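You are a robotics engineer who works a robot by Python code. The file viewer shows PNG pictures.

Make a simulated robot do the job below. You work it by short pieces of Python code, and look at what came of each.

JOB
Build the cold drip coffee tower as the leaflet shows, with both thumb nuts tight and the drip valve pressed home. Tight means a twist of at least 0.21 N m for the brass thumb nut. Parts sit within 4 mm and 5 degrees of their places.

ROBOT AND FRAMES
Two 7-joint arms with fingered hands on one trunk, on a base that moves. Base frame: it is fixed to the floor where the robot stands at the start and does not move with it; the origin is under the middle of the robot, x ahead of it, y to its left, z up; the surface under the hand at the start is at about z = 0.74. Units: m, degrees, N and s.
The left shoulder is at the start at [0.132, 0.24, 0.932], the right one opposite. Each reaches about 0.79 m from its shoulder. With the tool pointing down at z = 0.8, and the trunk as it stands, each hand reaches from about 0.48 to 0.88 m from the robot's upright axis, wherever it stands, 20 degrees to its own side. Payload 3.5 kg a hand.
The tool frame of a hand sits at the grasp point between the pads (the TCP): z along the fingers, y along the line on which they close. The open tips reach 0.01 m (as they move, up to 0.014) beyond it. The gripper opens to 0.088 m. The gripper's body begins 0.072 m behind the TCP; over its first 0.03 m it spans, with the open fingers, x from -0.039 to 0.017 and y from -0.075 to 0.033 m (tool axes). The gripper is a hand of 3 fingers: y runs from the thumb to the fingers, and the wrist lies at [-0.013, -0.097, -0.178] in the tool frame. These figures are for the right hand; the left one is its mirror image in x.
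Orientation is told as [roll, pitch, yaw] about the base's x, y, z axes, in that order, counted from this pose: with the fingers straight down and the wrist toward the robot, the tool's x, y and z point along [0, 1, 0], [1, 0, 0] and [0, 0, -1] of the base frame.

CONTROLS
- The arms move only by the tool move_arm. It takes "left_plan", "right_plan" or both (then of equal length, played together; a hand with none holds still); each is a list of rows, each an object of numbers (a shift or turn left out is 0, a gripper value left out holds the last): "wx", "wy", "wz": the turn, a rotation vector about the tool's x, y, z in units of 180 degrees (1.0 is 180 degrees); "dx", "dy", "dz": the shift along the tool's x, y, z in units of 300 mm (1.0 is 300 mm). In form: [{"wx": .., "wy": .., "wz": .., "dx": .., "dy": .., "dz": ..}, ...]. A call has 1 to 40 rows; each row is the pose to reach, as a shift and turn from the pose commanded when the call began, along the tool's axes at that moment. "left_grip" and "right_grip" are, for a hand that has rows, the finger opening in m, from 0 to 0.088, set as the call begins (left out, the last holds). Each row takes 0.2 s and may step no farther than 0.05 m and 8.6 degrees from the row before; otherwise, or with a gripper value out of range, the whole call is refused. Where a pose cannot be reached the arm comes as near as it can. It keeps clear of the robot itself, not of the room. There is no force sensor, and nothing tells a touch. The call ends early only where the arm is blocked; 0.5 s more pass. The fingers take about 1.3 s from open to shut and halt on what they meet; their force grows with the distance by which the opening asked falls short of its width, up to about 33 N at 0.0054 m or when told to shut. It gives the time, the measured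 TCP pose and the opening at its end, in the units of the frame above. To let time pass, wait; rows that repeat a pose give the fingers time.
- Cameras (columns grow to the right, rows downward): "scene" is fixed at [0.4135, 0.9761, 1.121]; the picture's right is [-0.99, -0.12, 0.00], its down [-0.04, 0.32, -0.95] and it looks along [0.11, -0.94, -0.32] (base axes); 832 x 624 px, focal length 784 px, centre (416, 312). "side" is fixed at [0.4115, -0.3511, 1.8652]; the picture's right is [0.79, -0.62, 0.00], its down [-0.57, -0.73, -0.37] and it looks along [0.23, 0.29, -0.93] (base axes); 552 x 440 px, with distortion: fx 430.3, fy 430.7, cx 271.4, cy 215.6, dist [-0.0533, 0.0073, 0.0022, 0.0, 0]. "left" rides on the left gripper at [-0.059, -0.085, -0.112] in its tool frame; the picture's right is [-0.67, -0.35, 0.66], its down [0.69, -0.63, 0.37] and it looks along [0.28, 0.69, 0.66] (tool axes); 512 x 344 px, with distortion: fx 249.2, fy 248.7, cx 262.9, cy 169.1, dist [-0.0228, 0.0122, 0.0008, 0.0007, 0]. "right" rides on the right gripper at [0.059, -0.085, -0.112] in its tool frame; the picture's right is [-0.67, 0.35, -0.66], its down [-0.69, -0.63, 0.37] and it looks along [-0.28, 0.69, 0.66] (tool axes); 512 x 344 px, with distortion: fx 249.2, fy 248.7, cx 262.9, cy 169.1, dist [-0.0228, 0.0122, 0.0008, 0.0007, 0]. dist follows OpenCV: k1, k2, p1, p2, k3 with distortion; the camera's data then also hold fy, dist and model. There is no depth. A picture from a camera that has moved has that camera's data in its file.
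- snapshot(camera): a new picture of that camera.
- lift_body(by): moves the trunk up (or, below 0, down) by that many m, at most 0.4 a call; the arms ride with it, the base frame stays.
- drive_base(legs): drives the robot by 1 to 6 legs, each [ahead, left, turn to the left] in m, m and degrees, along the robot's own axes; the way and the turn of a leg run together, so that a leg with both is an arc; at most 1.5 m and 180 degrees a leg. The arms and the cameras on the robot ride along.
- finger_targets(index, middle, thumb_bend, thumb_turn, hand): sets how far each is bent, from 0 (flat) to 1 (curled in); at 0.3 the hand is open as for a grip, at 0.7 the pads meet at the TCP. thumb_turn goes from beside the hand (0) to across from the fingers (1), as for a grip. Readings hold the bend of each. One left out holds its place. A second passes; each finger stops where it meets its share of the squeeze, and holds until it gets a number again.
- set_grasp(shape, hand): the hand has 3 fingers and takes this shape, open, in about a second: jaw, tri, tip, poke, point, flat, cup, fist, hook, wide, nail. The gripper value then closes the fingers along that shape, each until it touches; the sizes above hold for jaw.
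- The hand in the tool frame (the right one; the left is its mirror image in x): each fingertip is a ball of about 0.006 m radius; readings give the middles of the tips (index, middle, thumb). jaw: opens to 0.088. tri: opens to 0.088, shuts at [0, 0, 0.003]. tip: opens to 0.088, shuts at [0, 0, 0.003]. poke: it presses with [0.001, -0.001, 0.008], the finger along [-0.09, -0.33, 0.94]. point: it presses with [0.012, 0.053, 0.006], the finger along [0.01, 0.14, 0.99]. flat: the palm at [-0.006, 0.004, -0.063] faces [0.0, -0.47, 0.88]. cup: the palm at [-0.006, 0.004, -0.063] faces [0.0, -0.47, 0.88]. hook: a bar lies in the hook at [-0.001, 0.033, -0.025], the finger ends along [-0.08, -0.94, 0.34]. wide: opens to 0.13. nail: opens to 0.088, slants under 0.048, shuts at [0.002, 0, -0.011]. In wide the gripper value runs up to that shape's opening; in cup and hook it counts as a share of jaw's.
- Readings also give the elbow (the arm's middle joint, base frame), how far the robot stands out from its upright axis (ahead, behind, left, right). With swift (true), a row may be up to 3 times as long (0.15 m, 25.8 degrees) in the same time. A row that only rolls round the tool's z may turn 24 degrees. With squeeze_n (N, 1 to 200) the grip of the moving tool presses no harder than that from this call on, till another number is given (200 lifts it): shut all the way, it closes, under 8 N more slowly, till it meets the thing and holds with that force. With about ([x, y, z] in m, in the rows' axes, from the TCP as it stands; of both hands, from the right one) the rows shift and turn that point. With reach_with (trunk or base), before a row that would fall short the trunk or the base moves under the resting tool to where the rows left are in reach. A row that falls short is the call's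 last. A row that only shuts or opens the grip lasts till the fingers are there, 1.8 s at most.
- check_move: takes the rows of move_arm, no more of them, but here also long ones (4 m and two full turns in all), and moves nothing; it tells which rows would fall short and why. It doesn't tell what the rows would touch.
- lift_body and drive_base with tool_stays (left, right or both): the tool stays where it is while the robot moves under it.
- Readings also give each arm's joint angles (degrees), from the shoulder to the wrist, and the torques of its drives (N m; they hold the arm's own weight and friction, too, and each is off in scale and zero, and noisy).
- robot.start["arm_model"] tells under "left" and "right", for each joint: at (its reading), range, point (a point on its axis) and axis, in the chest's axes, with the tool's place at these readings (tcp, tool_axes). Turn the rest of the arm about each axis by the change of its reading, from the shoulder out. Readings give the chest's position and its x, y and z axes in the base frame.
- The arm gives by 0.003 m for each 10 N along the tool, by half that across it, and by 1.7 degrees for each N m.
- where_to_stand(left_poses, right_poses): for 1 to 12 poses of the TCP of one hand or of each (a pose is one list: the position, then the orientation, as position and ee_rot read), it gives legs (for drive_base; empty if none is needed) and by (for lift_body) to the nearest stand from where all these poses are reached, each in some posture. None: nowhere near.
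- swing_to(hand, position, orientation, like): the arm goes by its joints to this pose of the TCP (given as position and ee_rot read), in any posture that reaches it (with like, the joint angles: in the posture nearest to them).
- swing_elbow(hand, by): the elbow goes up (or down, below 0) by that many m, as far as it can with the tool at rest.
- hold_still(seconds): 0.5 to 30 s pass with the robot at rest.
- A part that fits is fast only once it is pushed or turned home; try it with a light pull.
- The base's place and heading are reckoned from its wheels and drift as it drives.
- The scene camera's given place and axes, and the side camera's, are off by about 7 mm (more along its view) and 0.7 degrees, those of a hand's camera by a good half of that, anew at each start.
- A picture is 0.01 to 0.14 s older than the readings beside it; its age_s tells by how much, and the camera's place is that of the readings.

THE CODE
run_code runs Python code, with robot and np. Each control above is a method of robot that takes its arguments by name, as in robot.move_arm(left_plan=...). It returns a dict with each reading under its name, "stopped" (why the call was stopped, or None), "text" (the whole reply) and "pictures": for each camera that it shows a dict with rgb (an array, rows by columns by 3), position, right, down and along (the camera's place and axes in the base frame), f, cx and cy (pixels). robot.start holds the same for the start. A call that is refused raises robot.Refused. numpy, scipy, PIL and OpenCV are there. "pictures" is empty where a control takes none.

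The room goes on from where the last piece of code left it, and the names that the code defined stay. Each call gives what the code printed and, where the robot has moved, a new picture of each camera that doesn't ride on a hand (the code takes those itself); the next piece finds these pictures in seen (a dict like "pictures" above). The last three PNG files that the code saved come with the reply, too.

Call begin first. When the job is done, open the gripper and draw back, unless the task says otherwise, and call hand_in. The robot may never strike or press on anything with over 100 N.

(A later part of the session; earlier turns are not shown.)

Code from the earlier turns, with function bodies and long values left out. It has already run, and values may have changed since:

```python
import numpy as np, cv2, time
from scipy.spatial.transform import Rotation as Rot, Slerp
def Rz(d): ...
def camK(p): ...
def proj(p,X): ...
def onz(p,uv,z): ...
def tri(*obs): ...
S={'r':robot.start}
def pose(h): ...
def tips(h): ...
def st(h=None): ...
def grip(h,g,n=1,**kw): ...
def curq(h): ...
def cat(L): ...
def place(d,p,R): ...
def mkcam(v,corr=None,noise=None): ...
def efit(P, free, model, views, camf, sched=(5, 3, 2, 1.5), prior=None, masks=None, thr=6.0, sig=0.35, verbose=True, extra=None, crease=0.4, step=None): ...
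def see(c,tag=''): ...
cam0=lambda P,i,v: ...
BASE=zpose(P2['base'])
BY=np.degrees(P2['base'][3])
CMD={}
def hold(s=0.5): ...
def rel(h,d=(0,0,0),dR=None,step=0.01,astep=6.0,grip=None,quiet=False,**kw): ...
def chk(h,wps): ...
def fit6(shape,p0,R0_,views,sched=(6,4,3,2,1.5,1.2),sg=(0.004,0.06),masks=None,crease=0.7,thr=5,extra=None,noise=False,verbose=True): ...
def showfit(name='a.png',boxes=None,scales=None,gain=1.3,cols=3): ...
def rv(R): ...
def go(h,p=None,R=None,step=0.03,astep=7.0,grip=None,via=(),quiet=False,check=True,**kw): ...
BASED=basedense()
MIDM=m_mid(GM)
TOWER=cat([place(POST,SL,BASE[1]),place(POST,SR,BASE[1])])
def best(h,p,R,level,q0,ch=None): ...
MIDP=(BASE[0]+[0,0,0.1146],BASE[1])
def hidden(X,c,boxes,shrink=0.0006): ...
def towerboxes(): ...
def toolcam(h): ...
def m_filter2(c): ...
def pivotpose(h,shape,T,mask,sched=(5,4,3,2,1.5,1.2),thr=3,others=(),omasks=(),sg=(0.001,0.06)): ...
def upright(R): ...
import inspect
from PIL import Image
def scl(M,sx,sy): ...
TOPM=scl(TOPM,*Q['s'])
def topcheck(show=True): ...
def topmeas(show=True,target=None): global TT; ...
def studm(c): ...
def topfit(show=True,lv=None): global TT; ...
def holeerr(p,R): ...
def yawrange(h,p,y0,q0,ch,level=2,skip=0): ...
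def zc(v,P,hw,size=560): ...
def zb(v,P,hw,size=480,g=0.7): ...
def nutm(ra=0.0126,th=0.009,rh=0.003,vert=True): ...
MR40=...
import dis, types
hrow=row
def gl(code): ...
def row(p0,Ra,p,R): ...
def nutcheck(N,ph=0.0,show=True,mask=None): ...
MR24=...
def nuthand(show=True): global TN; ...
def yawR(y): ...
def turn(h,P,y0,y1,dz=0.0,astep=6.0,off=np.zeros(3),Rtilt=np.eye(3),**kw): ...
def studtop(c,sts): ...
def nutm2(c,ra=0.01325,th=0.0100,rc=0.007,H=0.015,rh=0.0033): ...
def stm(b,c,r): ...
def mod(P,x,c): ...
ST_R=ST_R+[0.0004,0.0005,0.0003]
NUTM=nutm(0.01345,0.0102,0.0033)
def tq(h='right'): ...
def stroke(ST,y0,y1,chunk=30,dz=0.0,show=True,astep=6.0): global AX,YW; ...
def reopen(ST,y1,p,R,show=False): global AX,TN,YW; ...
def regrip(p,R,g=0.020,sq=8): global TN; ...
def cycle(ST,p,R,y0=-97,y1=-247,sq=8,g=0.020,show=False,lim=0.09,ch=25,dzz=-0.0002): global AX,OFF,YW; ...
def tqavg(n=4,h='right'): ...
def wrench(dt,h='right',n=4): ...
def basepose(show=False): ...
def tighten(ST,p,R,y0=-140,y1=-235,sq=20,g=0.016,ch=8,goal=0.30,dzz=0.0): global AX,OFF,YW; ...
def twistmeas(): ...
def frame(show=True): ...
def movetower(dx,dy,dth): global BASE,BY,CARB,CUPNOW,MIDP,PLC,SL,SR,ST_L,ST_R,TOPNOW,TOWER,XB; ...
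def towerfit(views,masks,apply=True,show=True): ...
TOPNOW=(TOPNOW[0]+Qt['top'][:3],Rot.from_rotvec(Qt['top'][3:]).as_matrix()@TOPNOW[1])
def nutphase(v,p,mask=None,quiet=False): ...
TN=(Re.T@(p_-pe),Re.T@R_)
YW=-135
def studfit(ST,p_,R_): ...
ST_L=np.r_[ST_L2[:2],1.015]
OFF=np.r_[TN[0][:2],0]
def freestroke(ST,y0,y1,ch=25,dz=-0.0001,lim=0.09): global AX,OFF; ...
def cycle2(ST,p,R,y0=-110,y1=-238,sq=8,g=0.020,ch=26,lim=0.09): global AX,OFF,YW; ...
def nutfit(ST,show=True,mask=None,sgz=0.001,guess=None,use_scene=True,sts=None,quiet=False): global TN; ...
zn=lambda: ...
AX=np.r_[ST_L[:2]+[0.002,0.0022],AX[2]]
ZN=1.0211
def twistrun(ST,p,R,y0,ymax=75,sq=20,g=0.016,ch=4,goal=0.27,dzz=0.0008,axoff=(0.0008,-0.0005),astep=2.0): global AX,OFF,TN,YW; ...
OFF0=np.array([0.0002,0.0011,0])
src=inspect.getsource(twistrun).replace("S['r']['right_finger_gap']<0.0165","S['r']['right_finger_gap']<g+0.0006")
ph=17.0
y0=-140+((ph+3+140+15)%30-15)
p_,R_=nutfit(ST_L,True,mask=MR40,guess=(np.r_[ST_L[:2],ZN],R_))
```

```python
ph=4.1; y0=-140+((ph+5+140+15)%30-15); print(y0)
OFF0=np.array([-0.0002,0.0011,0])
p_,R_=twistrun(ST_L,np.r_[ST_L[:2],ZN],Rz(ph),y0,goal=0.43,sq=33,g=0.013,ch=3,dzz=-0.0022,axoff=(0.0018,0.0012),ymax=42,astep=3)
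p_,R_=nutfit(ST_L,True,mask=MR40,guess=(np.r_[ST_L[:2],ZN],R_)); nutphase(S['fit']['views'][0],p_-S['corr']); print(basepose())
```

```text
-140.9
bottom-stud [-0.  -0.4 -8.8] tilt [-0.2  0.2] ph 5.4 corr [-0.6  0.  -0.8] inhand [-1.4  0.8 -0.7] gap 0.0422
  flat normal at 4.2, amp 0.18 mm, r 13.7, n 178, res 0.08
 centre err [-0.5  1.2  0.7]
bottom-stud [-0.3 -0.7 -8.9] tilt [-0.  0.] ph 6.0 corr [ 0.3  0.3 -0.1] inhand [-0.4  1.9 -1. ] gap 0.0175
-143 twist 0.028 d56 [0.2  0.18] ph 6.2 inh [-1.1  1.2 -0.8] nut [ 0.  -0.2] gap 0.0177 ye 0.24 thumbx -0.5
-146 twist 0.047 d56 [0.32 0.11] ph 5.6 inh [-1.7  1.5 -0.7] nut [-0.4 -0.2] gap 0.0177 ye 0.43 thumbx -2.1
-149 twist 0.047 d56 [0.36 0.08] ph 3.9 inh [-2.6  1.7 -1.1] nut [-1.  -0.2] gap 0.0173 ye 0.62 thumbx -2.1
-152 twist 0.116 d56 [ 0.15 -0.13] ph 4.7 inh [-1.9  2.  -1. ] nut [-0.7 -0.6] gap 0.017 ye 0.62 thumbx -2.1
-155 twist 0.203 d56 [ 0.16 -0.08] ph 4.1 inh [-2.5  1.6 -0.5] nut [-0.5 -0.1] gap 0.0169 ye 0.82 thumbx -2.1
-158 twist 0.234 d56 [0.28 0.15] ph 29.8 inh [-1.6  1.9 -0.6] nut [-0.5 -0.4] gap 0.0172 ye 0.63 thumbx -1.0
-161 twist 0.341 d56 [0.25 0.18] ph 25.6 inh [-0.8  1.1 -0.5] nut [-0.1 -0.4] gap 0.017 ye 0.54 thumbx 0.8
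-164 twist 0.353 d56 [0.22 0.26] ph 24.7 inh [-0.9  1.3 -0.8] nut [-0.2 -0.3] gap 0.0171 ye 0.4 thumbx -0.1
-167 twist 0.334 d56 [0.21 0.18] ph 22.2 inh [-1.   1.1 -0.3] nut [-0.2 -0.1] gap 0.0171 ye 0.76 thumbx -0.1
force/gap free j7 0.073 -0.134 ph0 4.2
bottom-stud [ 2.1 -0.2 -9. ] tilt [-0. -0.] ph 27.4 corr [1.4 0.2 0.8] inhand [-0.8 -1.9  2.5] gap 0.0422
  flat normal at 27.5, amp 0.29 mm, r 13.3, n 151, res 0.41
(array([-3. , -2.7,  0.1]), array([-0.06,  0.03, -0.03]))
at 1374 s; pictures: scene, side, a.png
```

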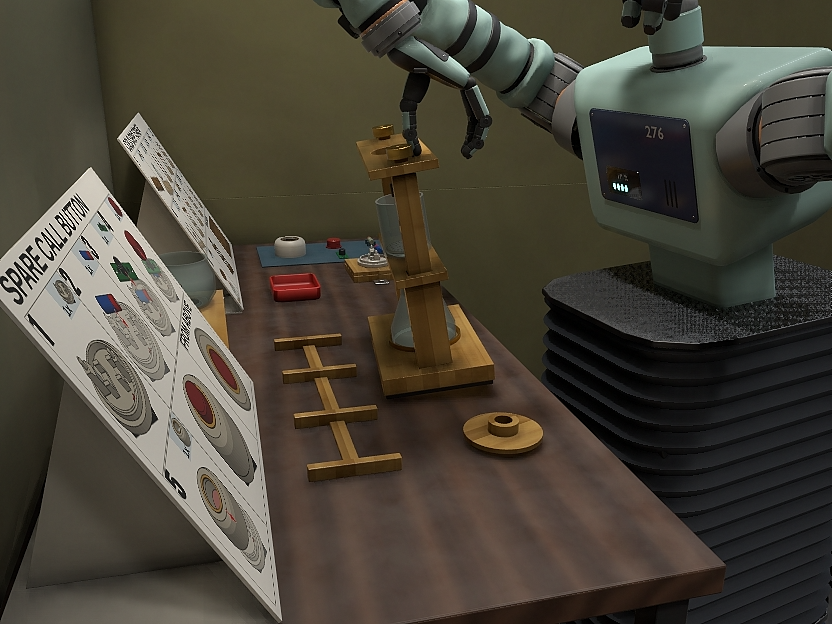

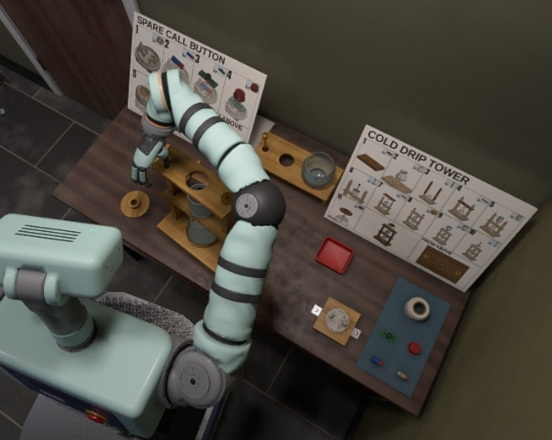

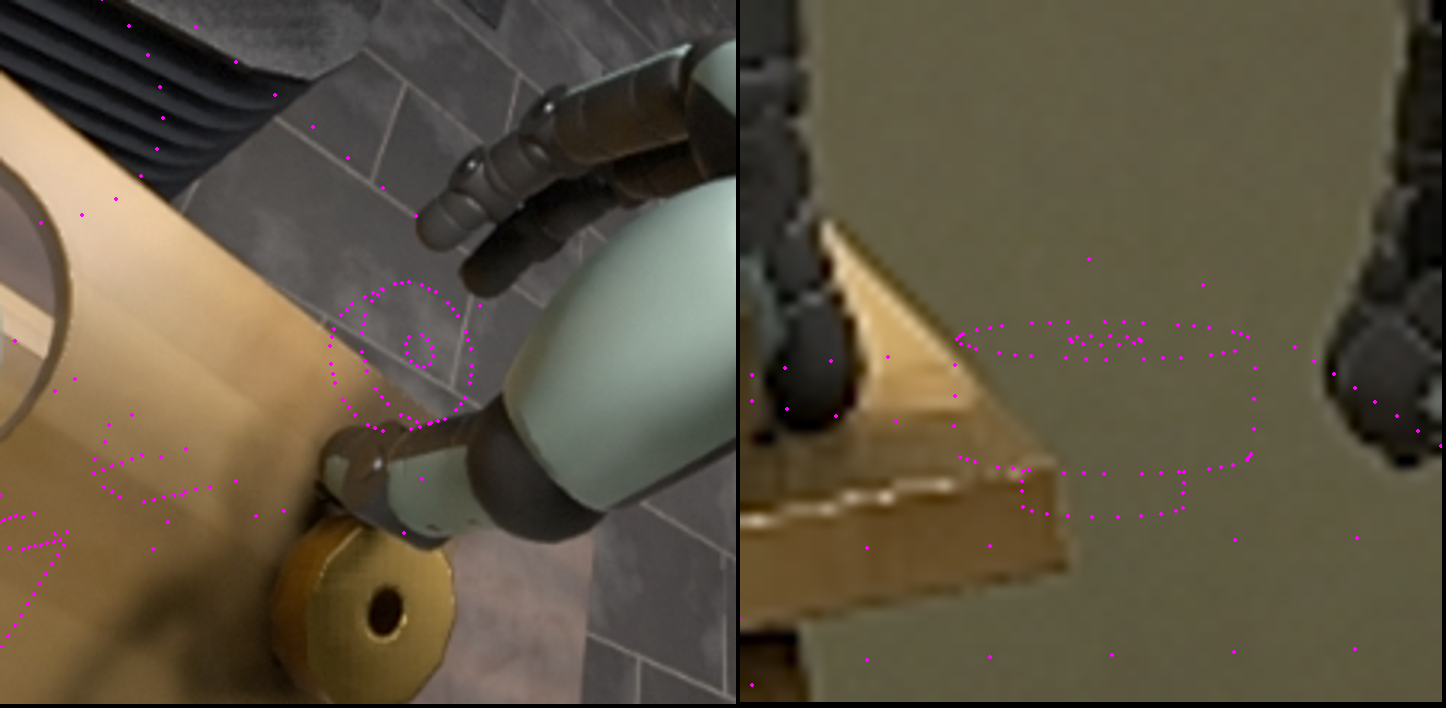

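```python
sa=see('scene'); va=see('right')
hrow([Image.fromarray(va['rgb']).resize((1024,688),Image.LANCZOS),Image.fromarray(sa['rgb']).crop((340,100,520,400)).resize((600,1000),Image.LANCZOS)])
st('right'); print(tips('right'), CMD['right'][0], ST_L)
print(onz(va,(185+ (385-185)*0,0),1.02) if False else '')
```

```text
right p [0.4825, 0.1444, 1.022] rpy [-0.1, -0.1, -171.131] gap 0.0422 tri bend [0.51, 0.51, 0.5, 1.0] 
   q [132.5, 33.8, -93.2, 70.7, -58.2, 111.8, 48.1] tq [13.04, 5.45, 3.67, -3.02, -0.41, -0.72, -0.1] elb [0.571, -0.117, 1.197]
   t 1373.5 base [0.1182, -0.1296, 31.6] chest [0.1695, -0.1008, 1.04]
[[0.4563 0.1335 1.0176]
 [0.455  0.1486 1.0185]
 [0.5105 0.1489 1.0208]] [0.4851 0.1477 1.0189] [0.4825 0.1458 1.015 ]
at 1374 s; pictures: a.png
```

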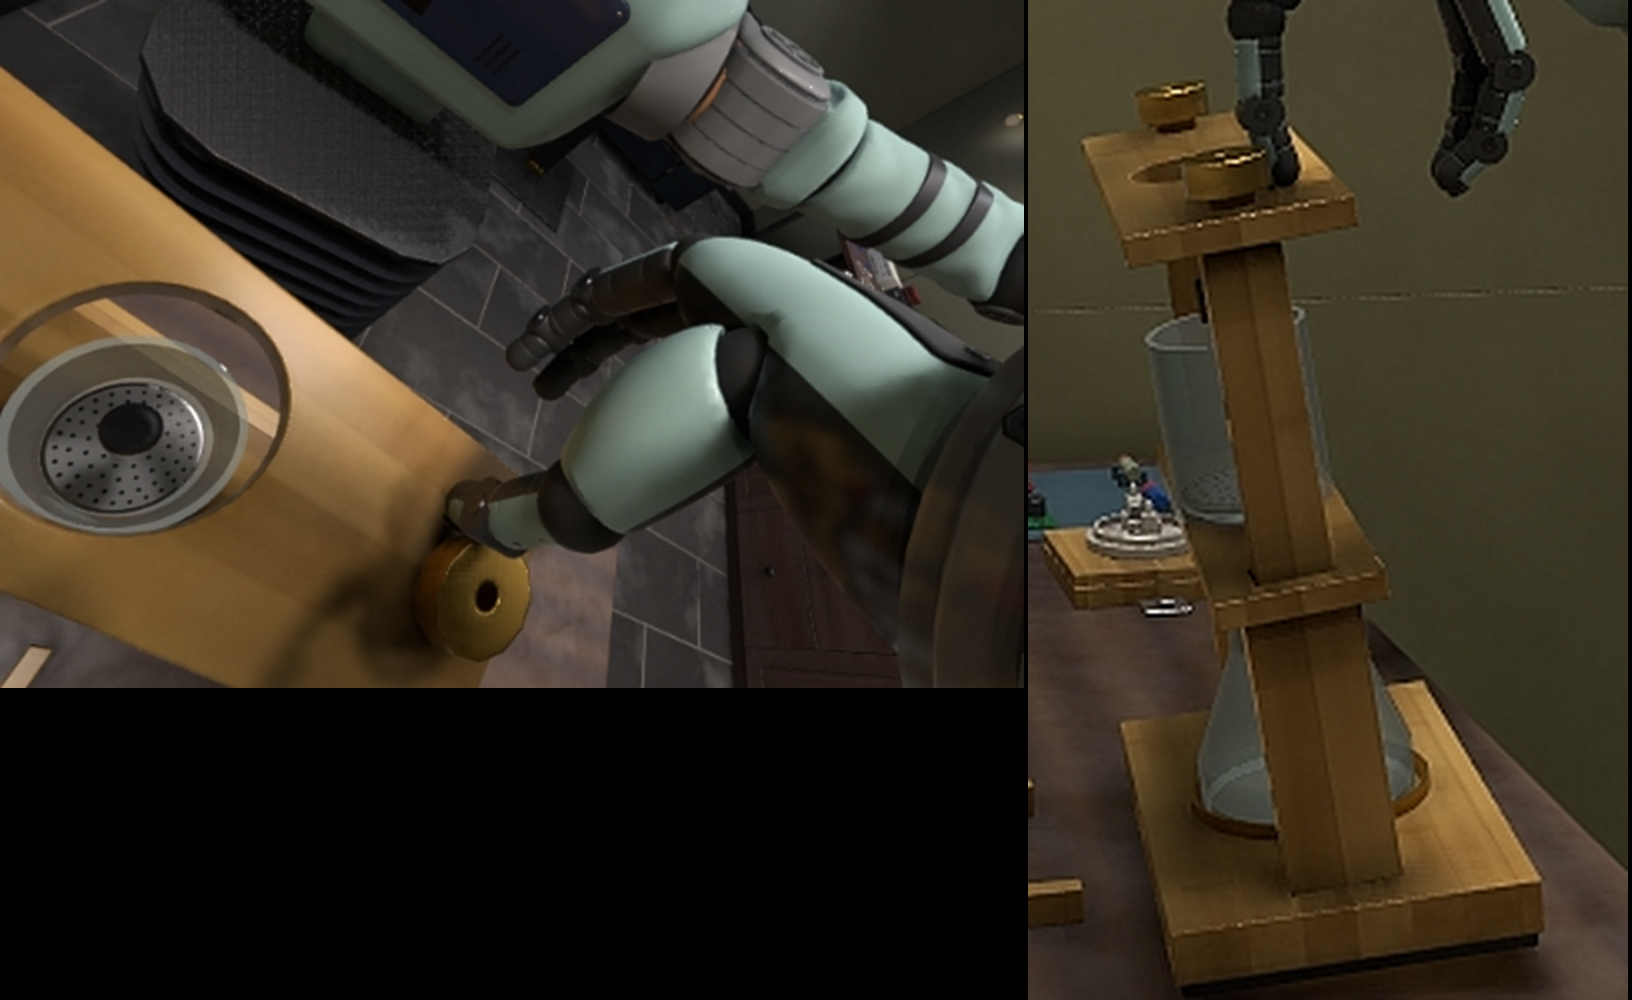

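```python
def rigid(views,masks,tilt,show=True):
    piv=BASE[0]+BASE[1]@[0.06,0,-0.027]; Rt_=Rot.from_rotvec(BASE[1]@[0,np.radians(tilt),0]).as_matrix()
    ALL=cat([place(BASED,*BASE),TOWER,place(MIDM,*MIDP),place(TOPM,*TOPNOW),place(NUTM,np.r_[ST_L[:2],1.0211],Rz(22)),place(NUTM,np.r_[ST_R[:2],1.0211],Rz(12))])
    PP=dict(a=np.zeros(6)); fr=dict(a=[0.006,0.006,0.002,0.02,0.03,0.05])
    def tf(P):
        Rr=Rot.from_rotvec(P['a'][3:]).as_matrix()@Rt_; return piv+P['a'][:3]-Rr@piv,Rr
    def mod(P,x,c):
        t_,Rr=tf(P); d=dict(ALL); d['w']=ALL['w']*~hidden(ALL['X'],Rr.T@(c-t_),towerboxes()); return place(d,t_,Rr)
    Q,sd,M=efit(PP,fr,mod,views,cam0,sched=(9,7,5,4,3,2,1.5,1.2),masks=masks,crease=0.6); S['fit']=dict(Q=Q,sd=sd,mod=mod,views=views)
    t_,Rr=tf(Q); nl=Rr@np.r_[ST_L[:2],1.0211]+t_; pe=pose('right')[0]
    print('rot(local)',rv(BASE[1].T@Rr@BASE[1]),'pivot shift',np.round(BASE[1].T@Q['a'][:3]*1000,1),'nut top',np.round(nl,4),'thumb-nut local',np.round(BASE[1].T@(tips('right')[2]-nl)*1000,1))
    if show: showfit(boxes=[(0,0,512,344),(340,100,520,400)],scales=[2,3],cols=2)
    return t_,Rr
t_,Rr=rigid([va,sa],[MR40,None],8.5)
```

```text
n 328 med|r| 0.358 inl 0.66
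rot(local) [-0.94  9.05  0.44] pivot shift [ 0.3 -4.5 -2.5] nut top [0.5256 0.1567 1.0232] thumb-nut local [-16.5  -3.9  -2.5]
at 1374 s; pictures: a.png
```

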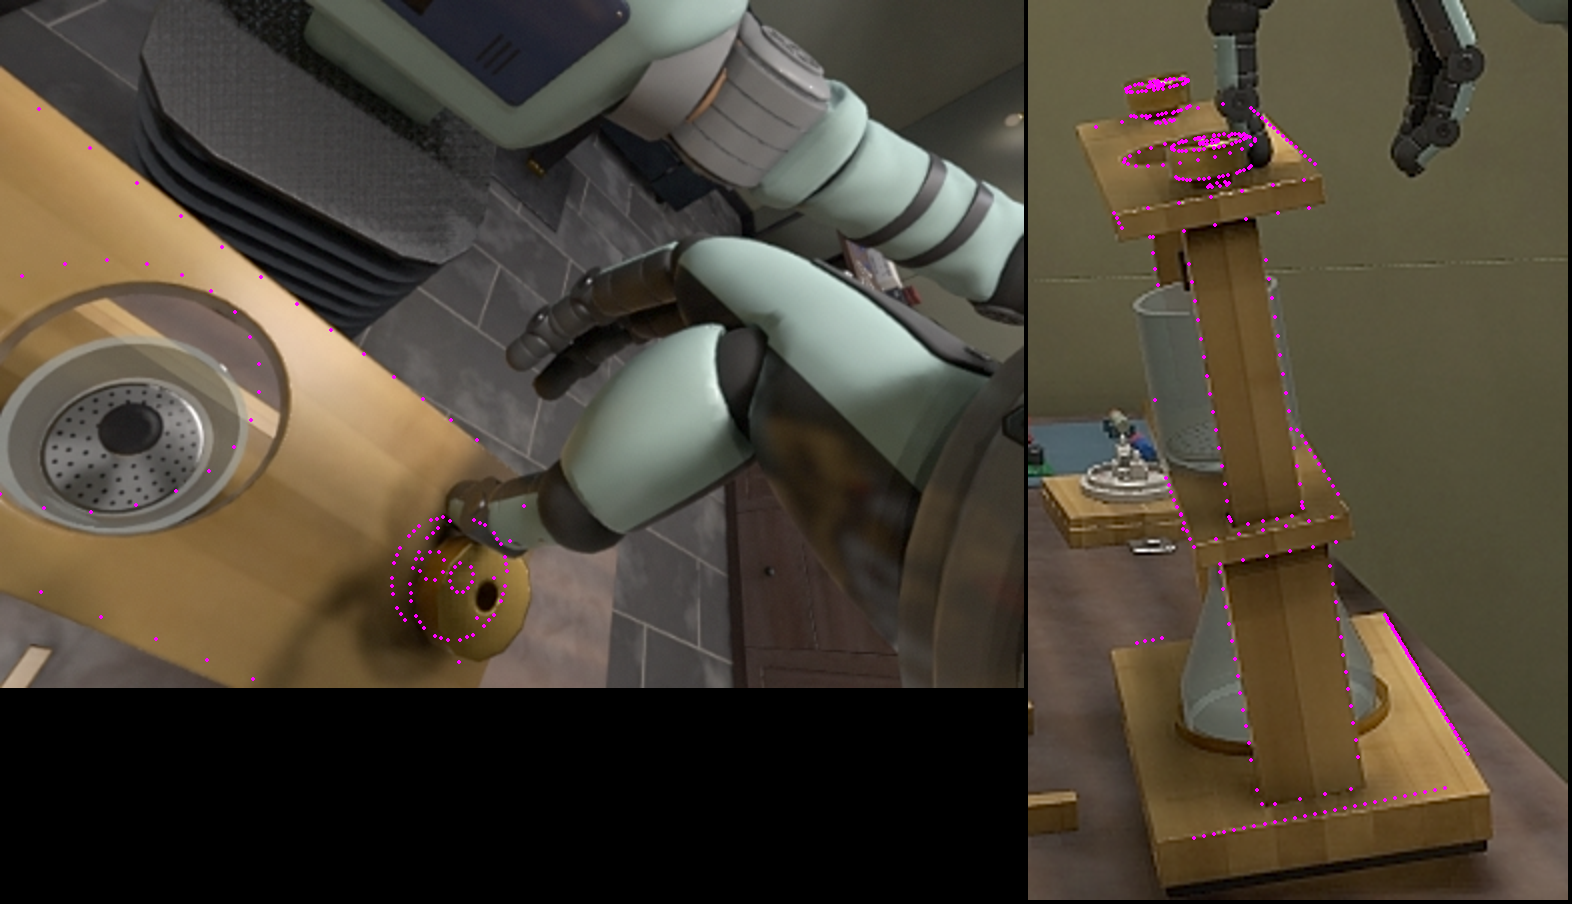

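```python
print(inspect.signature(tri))
def ray(v,uv):
    P0=np.ravel(onz(v,uv,0.9)); c=np.array(v['position']); return c,(P0-c)/np.linalg.norm(P0-c)
def tri2(L):
    A=np.zeros((3,3)); b=np.zeros(3)
    for v,uv in L:
        c,d=ray(v,uv); M_=np.eye(3)-np.outer(d,d); A+=M_; b+=M_@c
    P=np.linalg.solve(A,b); return P,[np.round(proj(v,P)[0]-uv,1) for v,uv in L]
P,res=tri2([(va,(242.8,298.0)),(sa,(398.7,146.6))]); print(P,res,np.round(BASE[1].T@(tips('right')[2]-P)*1000,1),np.round(BASE[1].T@(P-np.r_[ST_L[:2],1.0211])*1000,1))
w_,sw,_=wrench(tq()-np.array([13.9,5.6,4.5,-2.0,0.3,0.25,0.07])); print(np.round(w_,2))
```

```text
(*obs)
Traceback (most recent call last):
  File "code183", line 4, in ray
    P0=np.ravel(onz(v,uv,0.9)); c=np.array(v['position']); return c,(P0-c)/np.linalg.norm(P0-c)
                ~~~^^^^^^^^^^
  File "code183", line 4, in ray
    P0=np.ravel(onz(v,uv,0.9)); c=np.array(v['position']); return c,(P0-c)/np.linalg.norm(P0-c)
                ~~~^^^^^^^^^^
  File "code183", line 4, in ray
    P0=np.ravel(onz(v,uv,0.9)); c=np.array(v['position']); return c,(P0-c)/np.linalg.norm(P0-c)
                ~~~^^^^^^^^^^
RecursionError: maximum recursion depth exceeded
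at 1374 s; pictures: none, as the robot has not moved
```

```python
for nm,fn in list(globals().items()):
    if isinstance(fn,types.FunctionType) and fn.__globals__ is globals() and 'ray' in gl(fn.__code__): print(nm)
dis.dis(onz); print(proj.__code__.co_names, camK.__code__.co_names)
print(mkcam(va))
```

```text
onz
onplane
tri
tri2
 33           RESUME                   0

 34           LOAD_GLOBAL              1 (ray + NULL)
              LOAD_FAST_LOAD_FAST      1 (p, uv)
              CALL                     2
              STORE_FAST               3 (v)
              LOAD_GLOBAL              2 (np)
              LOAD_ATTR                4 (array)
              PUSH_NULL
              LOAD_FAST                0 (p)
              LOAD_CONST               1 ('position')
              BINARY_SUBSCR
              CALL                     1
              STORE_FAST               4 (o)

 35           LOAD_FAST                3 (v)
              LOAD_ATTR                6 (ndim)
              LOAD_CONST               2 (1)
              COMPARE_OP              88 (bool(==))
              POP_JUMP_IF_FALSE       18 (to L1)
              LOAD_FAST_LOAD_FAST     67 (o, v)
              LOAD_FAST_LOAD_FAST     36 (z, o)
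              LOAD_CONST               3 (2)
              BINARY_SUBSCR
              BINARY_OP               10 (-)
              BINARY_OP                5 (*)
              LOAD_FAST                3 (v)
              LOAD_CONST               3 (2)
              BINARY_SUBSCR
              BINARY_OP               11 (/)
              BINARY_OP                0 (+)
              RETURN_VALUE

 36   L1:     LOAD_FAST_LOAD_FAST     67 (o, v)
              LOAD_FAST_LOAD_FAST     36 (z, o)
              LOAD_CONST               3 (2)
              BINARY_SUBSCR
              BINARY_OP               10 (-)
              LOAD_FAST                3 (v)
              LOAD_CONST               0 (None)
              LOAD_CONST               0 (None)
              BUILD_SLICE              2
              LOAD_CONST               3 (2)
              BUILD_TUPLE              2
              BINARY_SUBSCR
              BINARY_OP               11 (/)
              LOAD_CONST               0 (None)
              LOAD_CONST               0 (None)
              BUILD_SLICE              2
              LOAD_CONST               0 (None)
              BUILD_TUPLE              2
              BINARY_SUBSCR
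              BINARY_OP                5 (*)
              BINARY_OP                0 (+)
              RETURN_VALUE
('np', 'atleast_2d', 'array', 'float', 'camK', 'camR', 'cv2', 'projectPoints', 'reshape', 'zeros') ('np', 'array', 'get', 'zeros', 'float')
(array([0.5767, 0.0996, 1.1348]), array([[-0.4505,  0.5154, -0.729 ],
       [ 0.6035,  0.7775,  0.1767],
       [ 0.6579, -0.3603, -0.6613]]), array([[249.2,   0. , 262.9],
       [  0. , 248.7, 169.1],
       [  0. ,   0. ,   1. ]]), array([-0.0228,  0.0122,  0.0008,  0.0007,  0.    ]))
at 1374 s; pictures: none, as the robot has not moved
```

```python
def ray(v,uv):
    pos,C_,K_,d_=mkcam(v); uv=np.array(uv,float); one=uv.ndim==1
    n_=cv2.undistortPoints(uv.reshape(-1,1,2),K_,d_).reshape(-1,2); D_=np.c_[n_,np.ones(len(n_))]@C_.T; D_/=np.linalg.norm(D_,axis=1)[:,None]
    return D_[0] if one else D_
print(proj(va,onz(va,(100,250),1.0)),proj(sa,onz(sa,(400,200),0.9)))
def tri2(L):
    A=np.zeros((3,3)); b=np.zeros(3)
    for v,uv in L:
        c=np.array(v['position']); d=ray(v,uv); M_=np.eye(3)-np.outer(d,d); A+=M_; b+=M_@c
    P=np.linalg.solve(A,b); return P,[np.round(proj(v,P)[0]-uv,1) for v,uv in L]
P,res=tri2([(va,(242.8,298.0)),(sa,(398.7,146.6))]); print(P,res,np.round(BASE[1].T@(tips('right')[2]-P)*1000,1),np.round(BASE[1].T@(P-np.r_[ST_L[:2],1.0211])*1000,1))
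w_,sw,_=wrench(tq()-np.array([13.9,5.6,4.5,-2.0,0.3,0.25,0.07])); print(np.round(w_,2))
```

```text
[[100. 250.]] [[400. 200.]]
[0.5254 0.1647 1.0246] [array([-0.5,  0.8]), array([ 0.4, -0.1])] [-18.3 -11.6  -3.9] [46.2  7.6  3.5]
[ 2.47  3.93 -2.39 -0.   -0.    0.02]
at 1374 s; pictures: none, as the robot has not moved
```

```python
def look2():
    global sa,va
    sa=see('scene'); va=see('right')
    hrow([Image.fromarray(va['rgb']).resize((1024,688),Image.LANCZOS),Image.fromarray(sa['rgb']).crop((340,100,520,400)).resize((600,1000),Image.LANCZOS)])
rel('right',BASE[1]@[-0.015,0.002,-0.0005],step=0.0015,quiet=True); hold(0.6); look2(); st('right')
```

```text
right p [0.4674, 0.1423, 1.0206] rpy [-0.1, -0.2, -171.231] gap 0.0408 tri bend [0.51, 0.51, 0.51, 1.0] 
   q [132.5, 34.3, -92.0, 74.1, -56.8, 108.4, 52.1] tq [13.48, 6.08, 4.74, -3.27, -0.29, -0.65, -0.13] elb [0.569, -0.12, 1.198]
   t 1376.9 base [0.1182, -0.1296, 31.6] chest [0.1697, -0.1007, 1.04]
at 1377 s; pictures: scene, side, a.png
```

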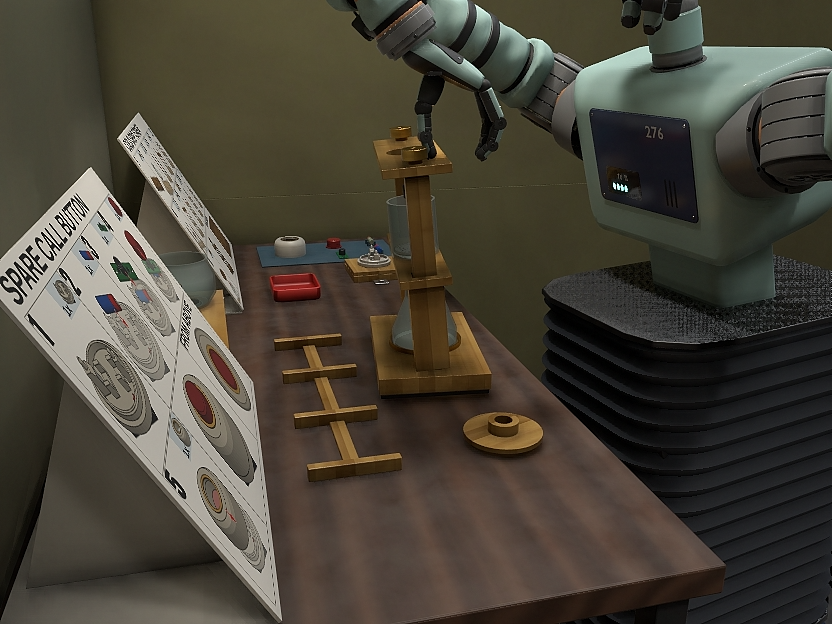

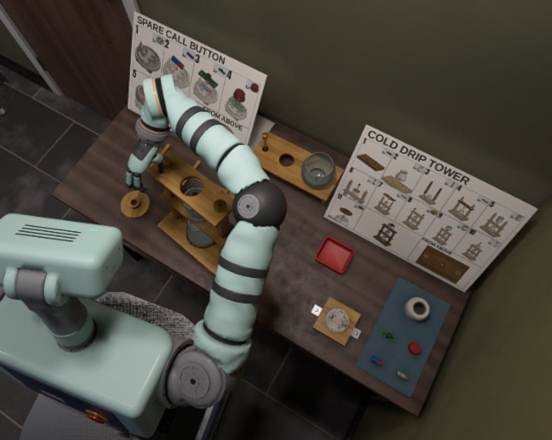

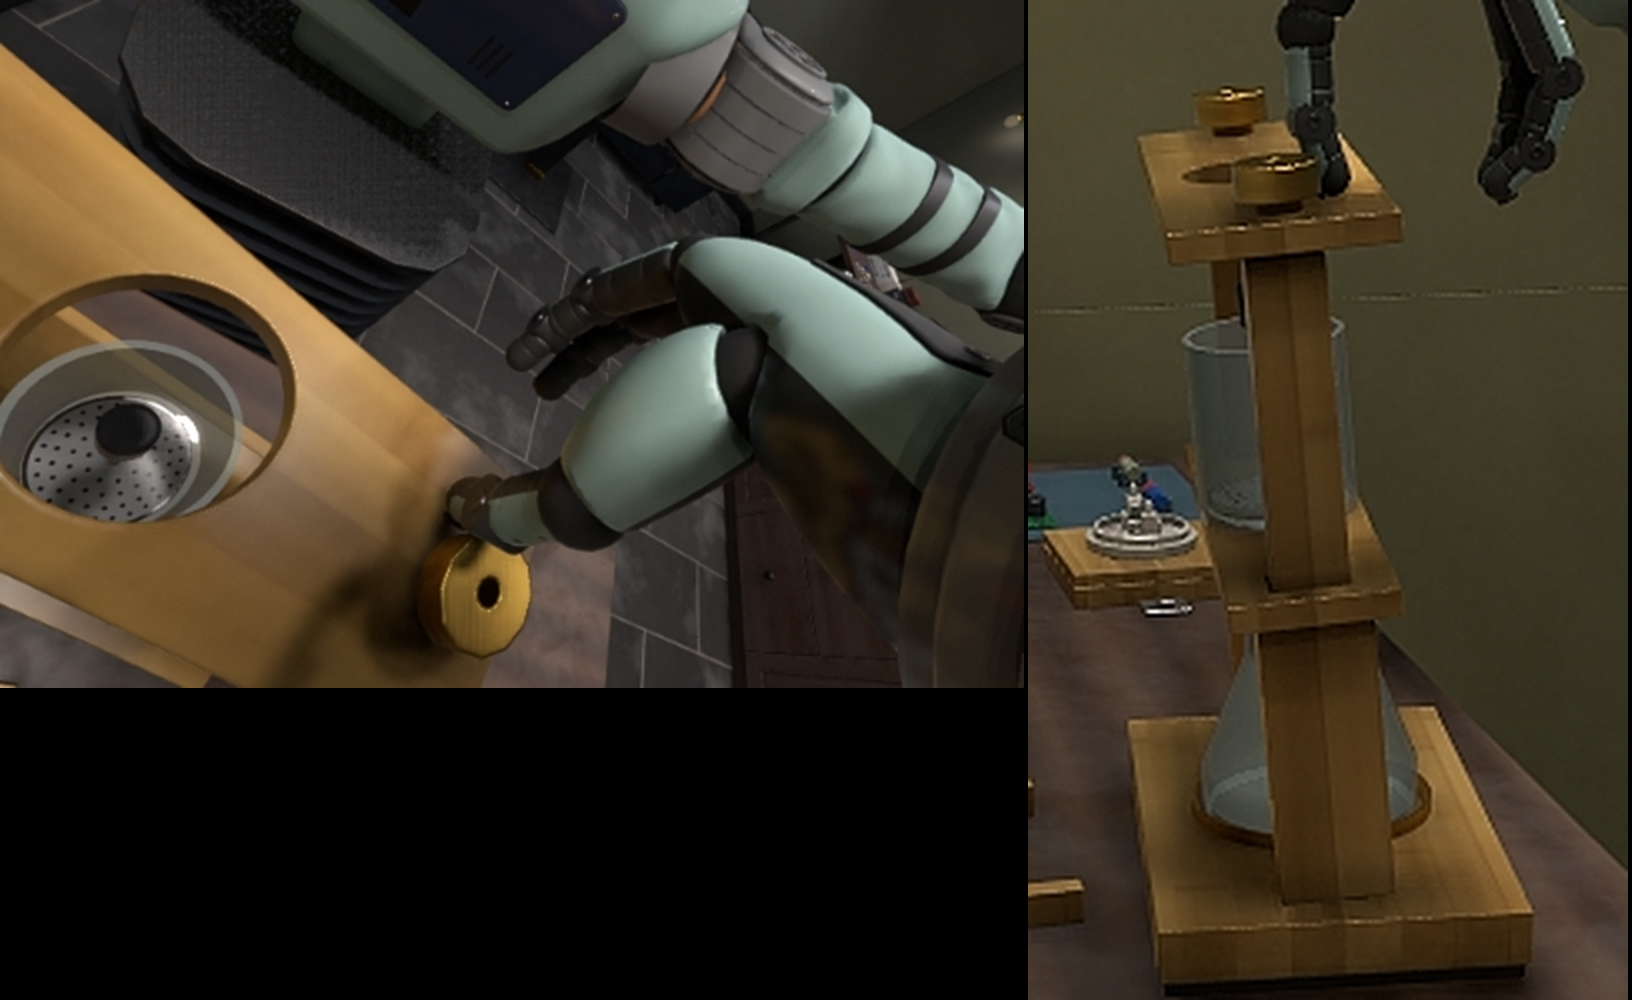

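```python
rel('right',BASE[1]@[-0.015,-0.003,-0.0005],step=0.0015,quiet=True); hold(0.6); print(tq())
rel('right',BASE[1]@[-0.010,-0.003,0],step=0.0015,quiet=True); hold(0.6); look2(); st('right')
```

```text
[13.39  5.02  4.85 -2.1   0.29  0.25  0.05]
right p [0.446, 0.1307, 1.02] rpy [-0.1, -0.3, -170.831] gap 0.0414 tri bend [0.51, 0.51, 0.52, 1.0] 
   q [132.8, 36.4, -90.2, 81.1, -54.7, 103.3, 57.9] tq [13.19, 4.94, 4.94, -2.22, 0.27, 0.22, 0.04] elb [0.573, -0.13, 1.204]
   t 1382.4 base [0.1182, -0.1296, 31.6] chest [0.171, -0.0995, 1.042]
at 1382 s; pictures: scene, side, a.png
```

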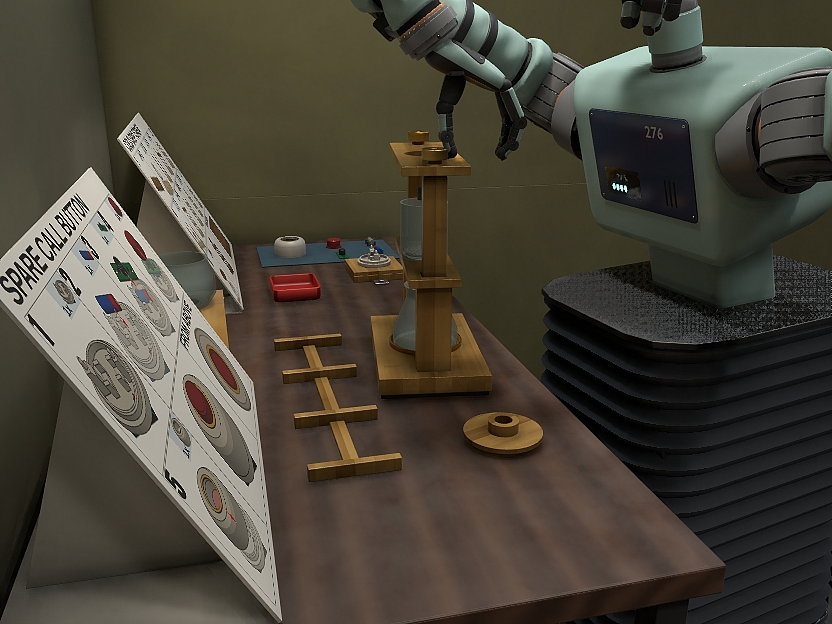

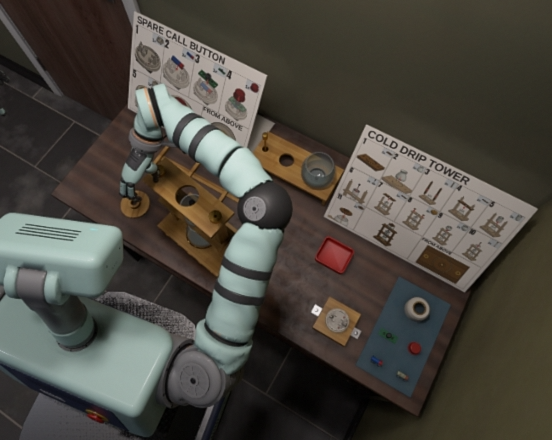

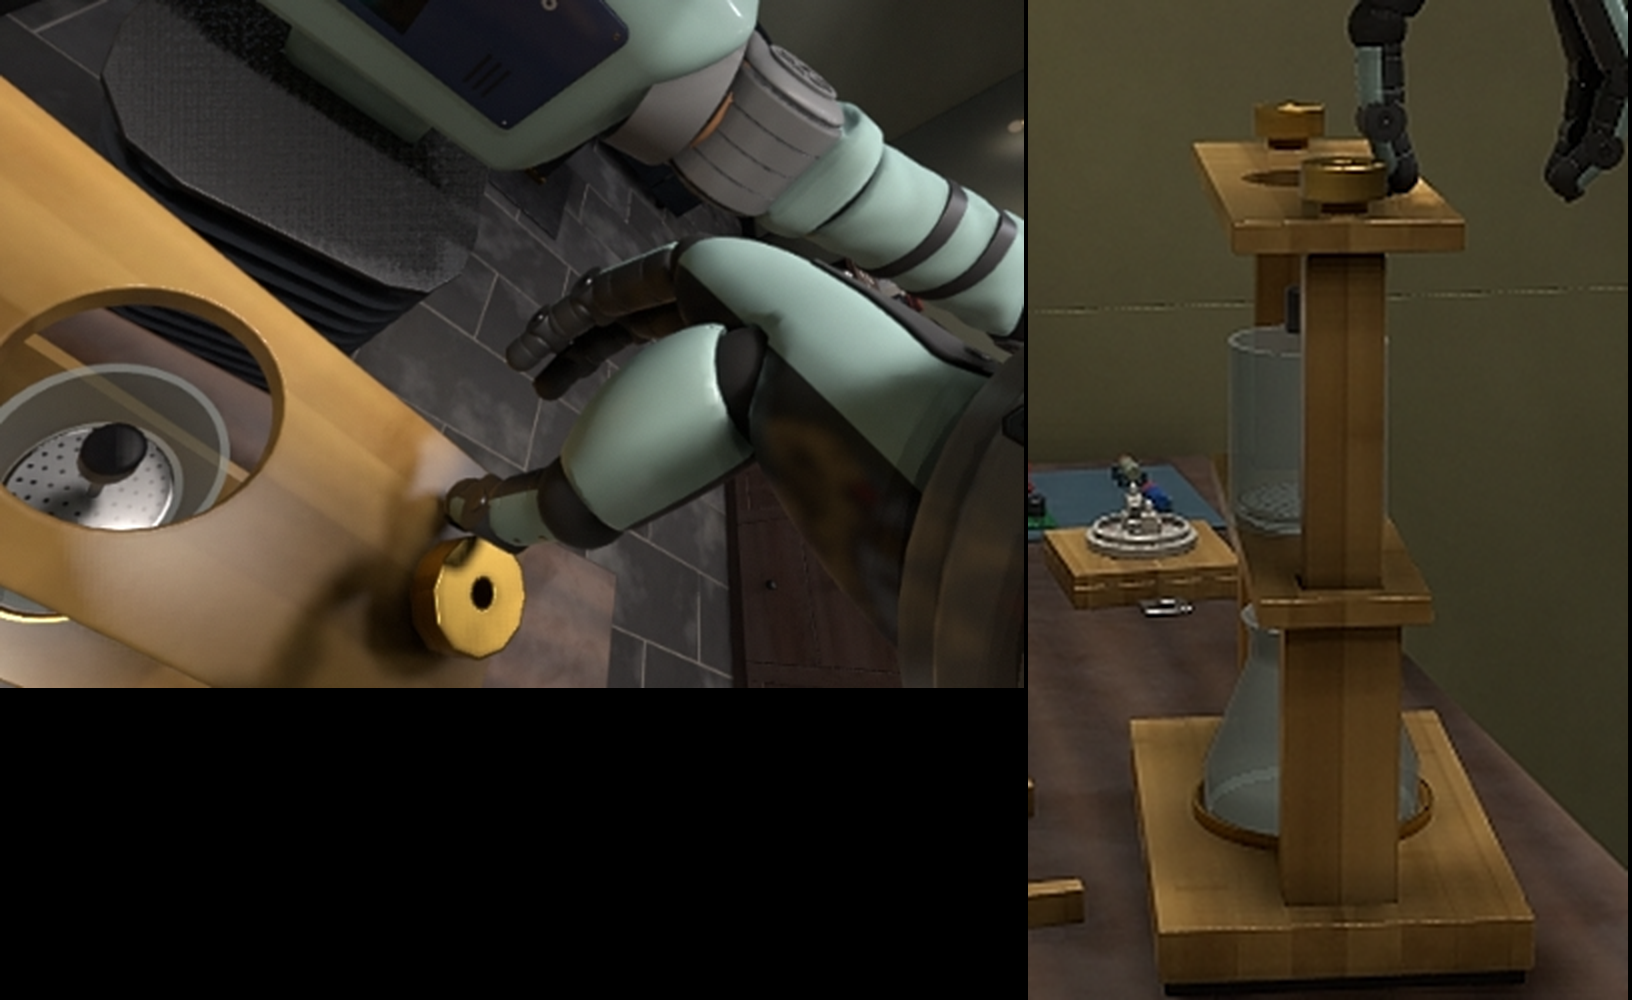

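```python
rel('right',BASE[1]@[-0.007,-0.002,0],step=0.002,quiet=True); rel('right',(0,0,0.025),step=0.005); rel('right',(0,0,0.04),step=0.012)
go('right',np.array([0.50,0.16,1.09]),yawR(-165)); hold(0.6); va=see('right')
go('right',np.array([0.60,-0.01,1.09]),yawR(-190),step=0.02); hold(0.6); vb=see('right'); sb=see('scene')
pb,Rb=fit6(BASED,*BASE,[sb,vb],masks=[None,MR40],sched=(9,7,5,4,3,2,1.5,1.2),sg=[0.008,0.008,0.0003,0.002,0.002,0.06])
print((pb-BASE[0])*1000,rv(BASE[1].T@Rb))
movetower(*(pb-BASE[0])[:2],rv(BASE[1].T@Rb)[2])
Qt=towerfit([va,vb,sb],[MR40,MR40,None])
```

```text
off by [-1.4 -3.9  0.8] [0.05 0.31 0.07]
n 174 med|r| 0.278 inl 0.87
[ 2.2631  2.0662 -0.2297] [-0.12  0.06 -2.05]
n 620 med|r| 0.196 inl 0.91
tower [0.07 1.49] -0.21 sd [0.39 0.63 1.59]
mid [0.9 0.  0.1] [0.17 0.18 0.06]
top [-0.2  0.8 -0.7] [-0.03  0.26 -0.43]
cup [1.9 0.3 0.2] [-0.46 -0.09  0.  ]
at 1392 s; pictures: scene, side, a.png
```

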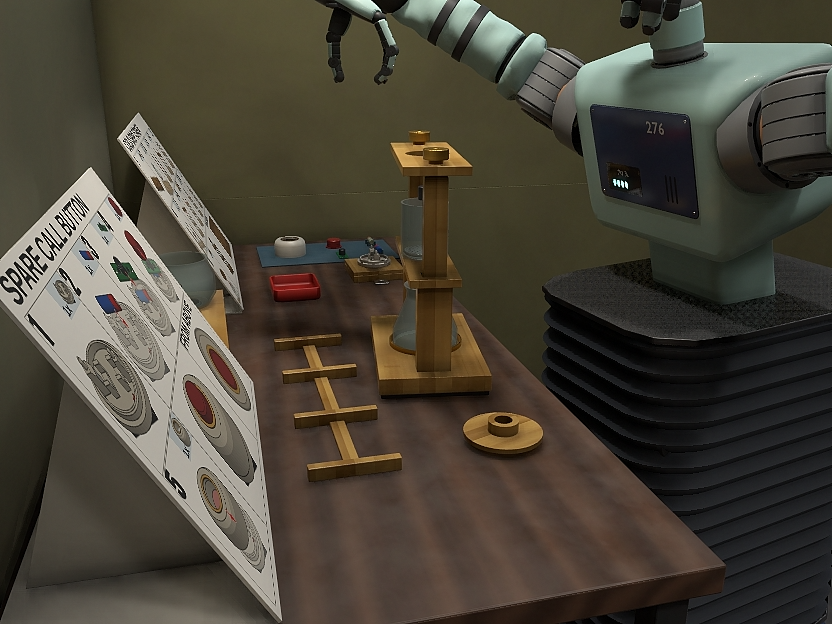

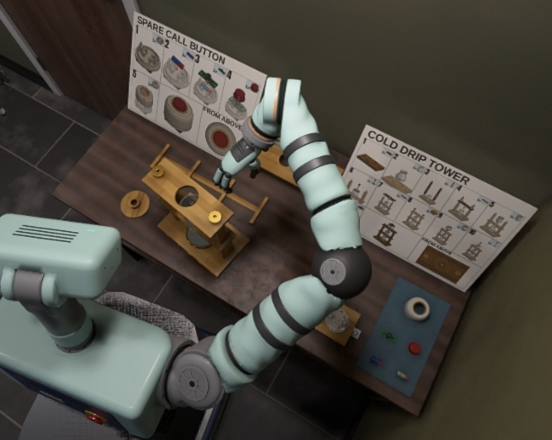

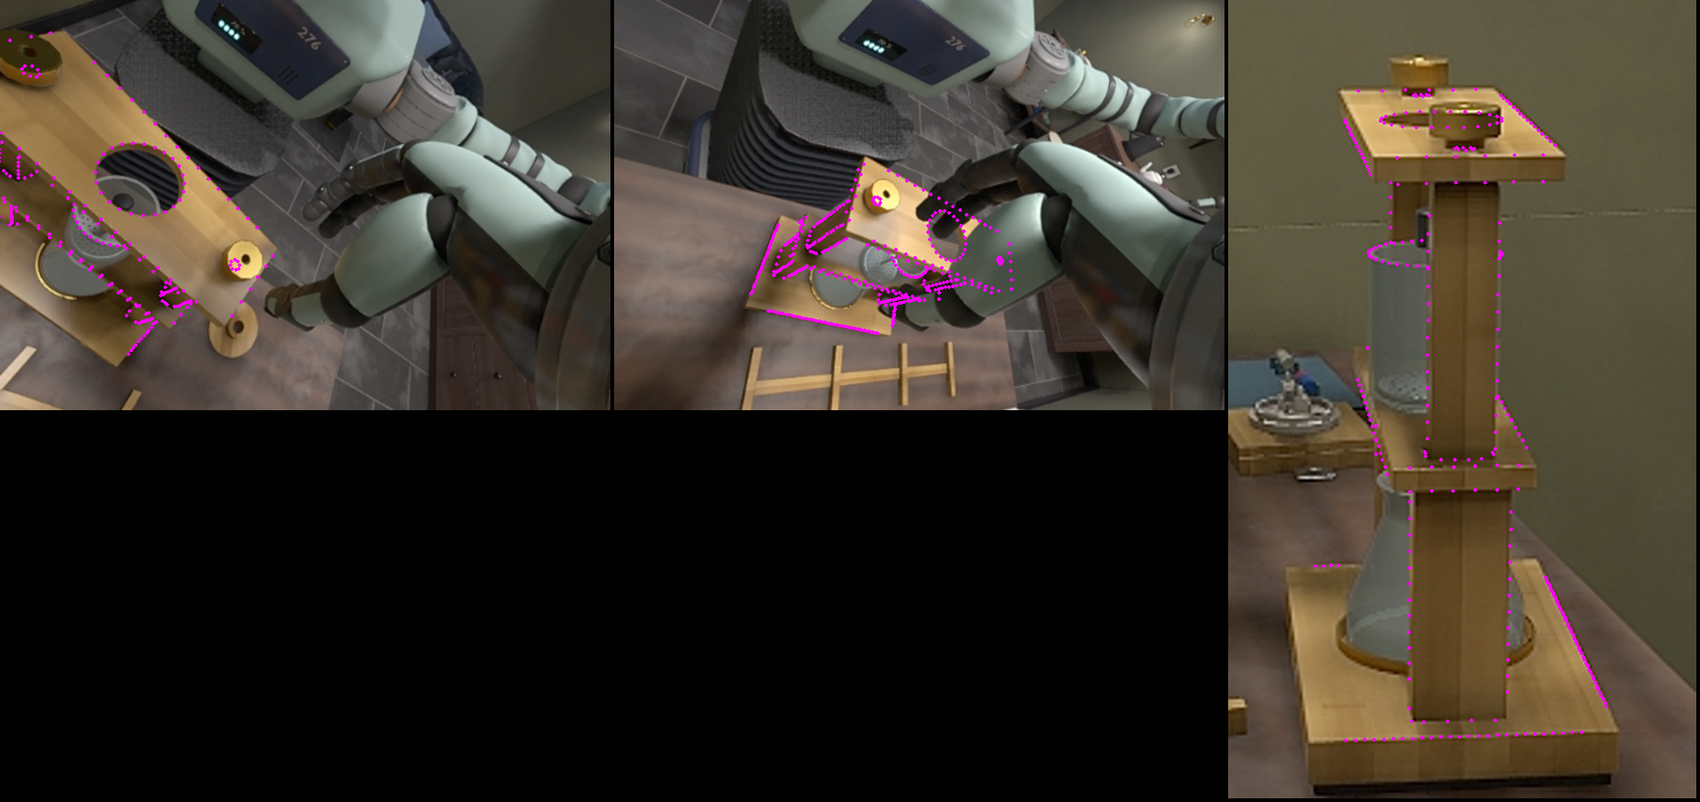

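```python
TOPNOW=(TOPNOW[0]+Qt['top'][:3],Rot.from_rotvec(Qt['top'][3:]).as_matrix()@TOPNOW[1]); print(BASE[0],BY)
for v_,S_ in((va,ST_L),(vb,ST_R)):
    p,R=fit6(NUTM,np.r_[S_[:2],1.0211],Rz(15),[v_],masks=[MR40],sched=(5,4,3,2,1.5,1.2),sg=[0.003,0.003,0.0002,0.003,0.003,0.2],thr=3,verbose=False); print((p[:2]-S_[:2])*1000); nutphase(v_,p)
st('left')
for yl in(BY,BY+180,BY-90):
    pb_=TOPNOW[0]+TOPNOW[1]@([0,0.055,0] if yl!=BY-90 else [0,0.065,0])
    print(round(yl),best('left',pb_,yawR(yl),2,curq('left')))
    pc,Rc=CMD['left']; mid=Rot.from_rotvec(0.5*Rot.from_matrix(yawR(yl)@Rc.T).as_rotvec()).as_matrix()@Rc
    print(chk('left',[(0.5*(pc+pb_)+[0,0,0.05],mid),(pb_+[0,0,0.08],yawR(yl)),(pb_,yawR(yl))]))
```

```text
[0.5063 0.0665 0.7672] 12.199092409427937
[0.7459 0.1567]
  flat normal at 19.8, amp 0.17 mm, r 13.2, n 180, res 0.05
[ 0.1319 -0.5721]
  flat normal at 13.1, amp 0.20 mm, r 12.9, n 83, res 0.10
left p [0.3187, 0.4184, 1.1495] rpy [-10.2, 4.9, 67.569] gap 0.0753 jaw bend [0.36, 0.35, 0.36, 0.98] 
   q [110.0, 100.7, -46.8, 108.7, -137.7, 135.8, -157.8] tq [6.35, 0.82, 4.08, -1.84, -0.24, -0.18, -0.02] elb [0.014, 0.399, 1.162]
   t 1391.5 base [0.1182, -0.1296, 31.6] chest [0.1695, -0.1014, 1.0468]
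12 (array([-0.005,  0.254]), [99, 43, -45, 123, -161, 132, -156], array([0.29, 0.35, 1.07]))
every row is in reach
left fingertips at the last pose, as now bent (base frame): [[0.539, 0.121, 1.002], [0.536, 0.135, 1.003], [0.452, 0.109, 1.003]]
192 (array([-0.006,  0.257]), [130, 31, -92, 71, -94, 147, -11], array([0.34, 0.26, 1.19]))
every row is in reach
left fingertips at the last pose, as now bent (base frame): [[0.451, 0.114, 1.002], [0.453, 0.1, 1.002], [0.538, 0.126, 1.003]]
-78 (array([-0.026,  0.293]), [157, 48, -135, 100, -157, -62, -71], array([0.22, 0.27, 1.3 ]))
left hand would fall short: row 1, 2, 3 (row 1: joint 7 at its end (1 is at the shoulder); short by 0.041 m and 17.0 degrees; another posture of the arm reaches the last pose; with reach_with the robot looks for a place from which the rows are in reach)
left fingertips at the last pose, as now bent (base frame): [[0.497, 0.083, 1.002], [0.51, 0.086, 1.002], [0.484, 0.17, 1.004]]
at 1392 s; pictures: scene, side
```

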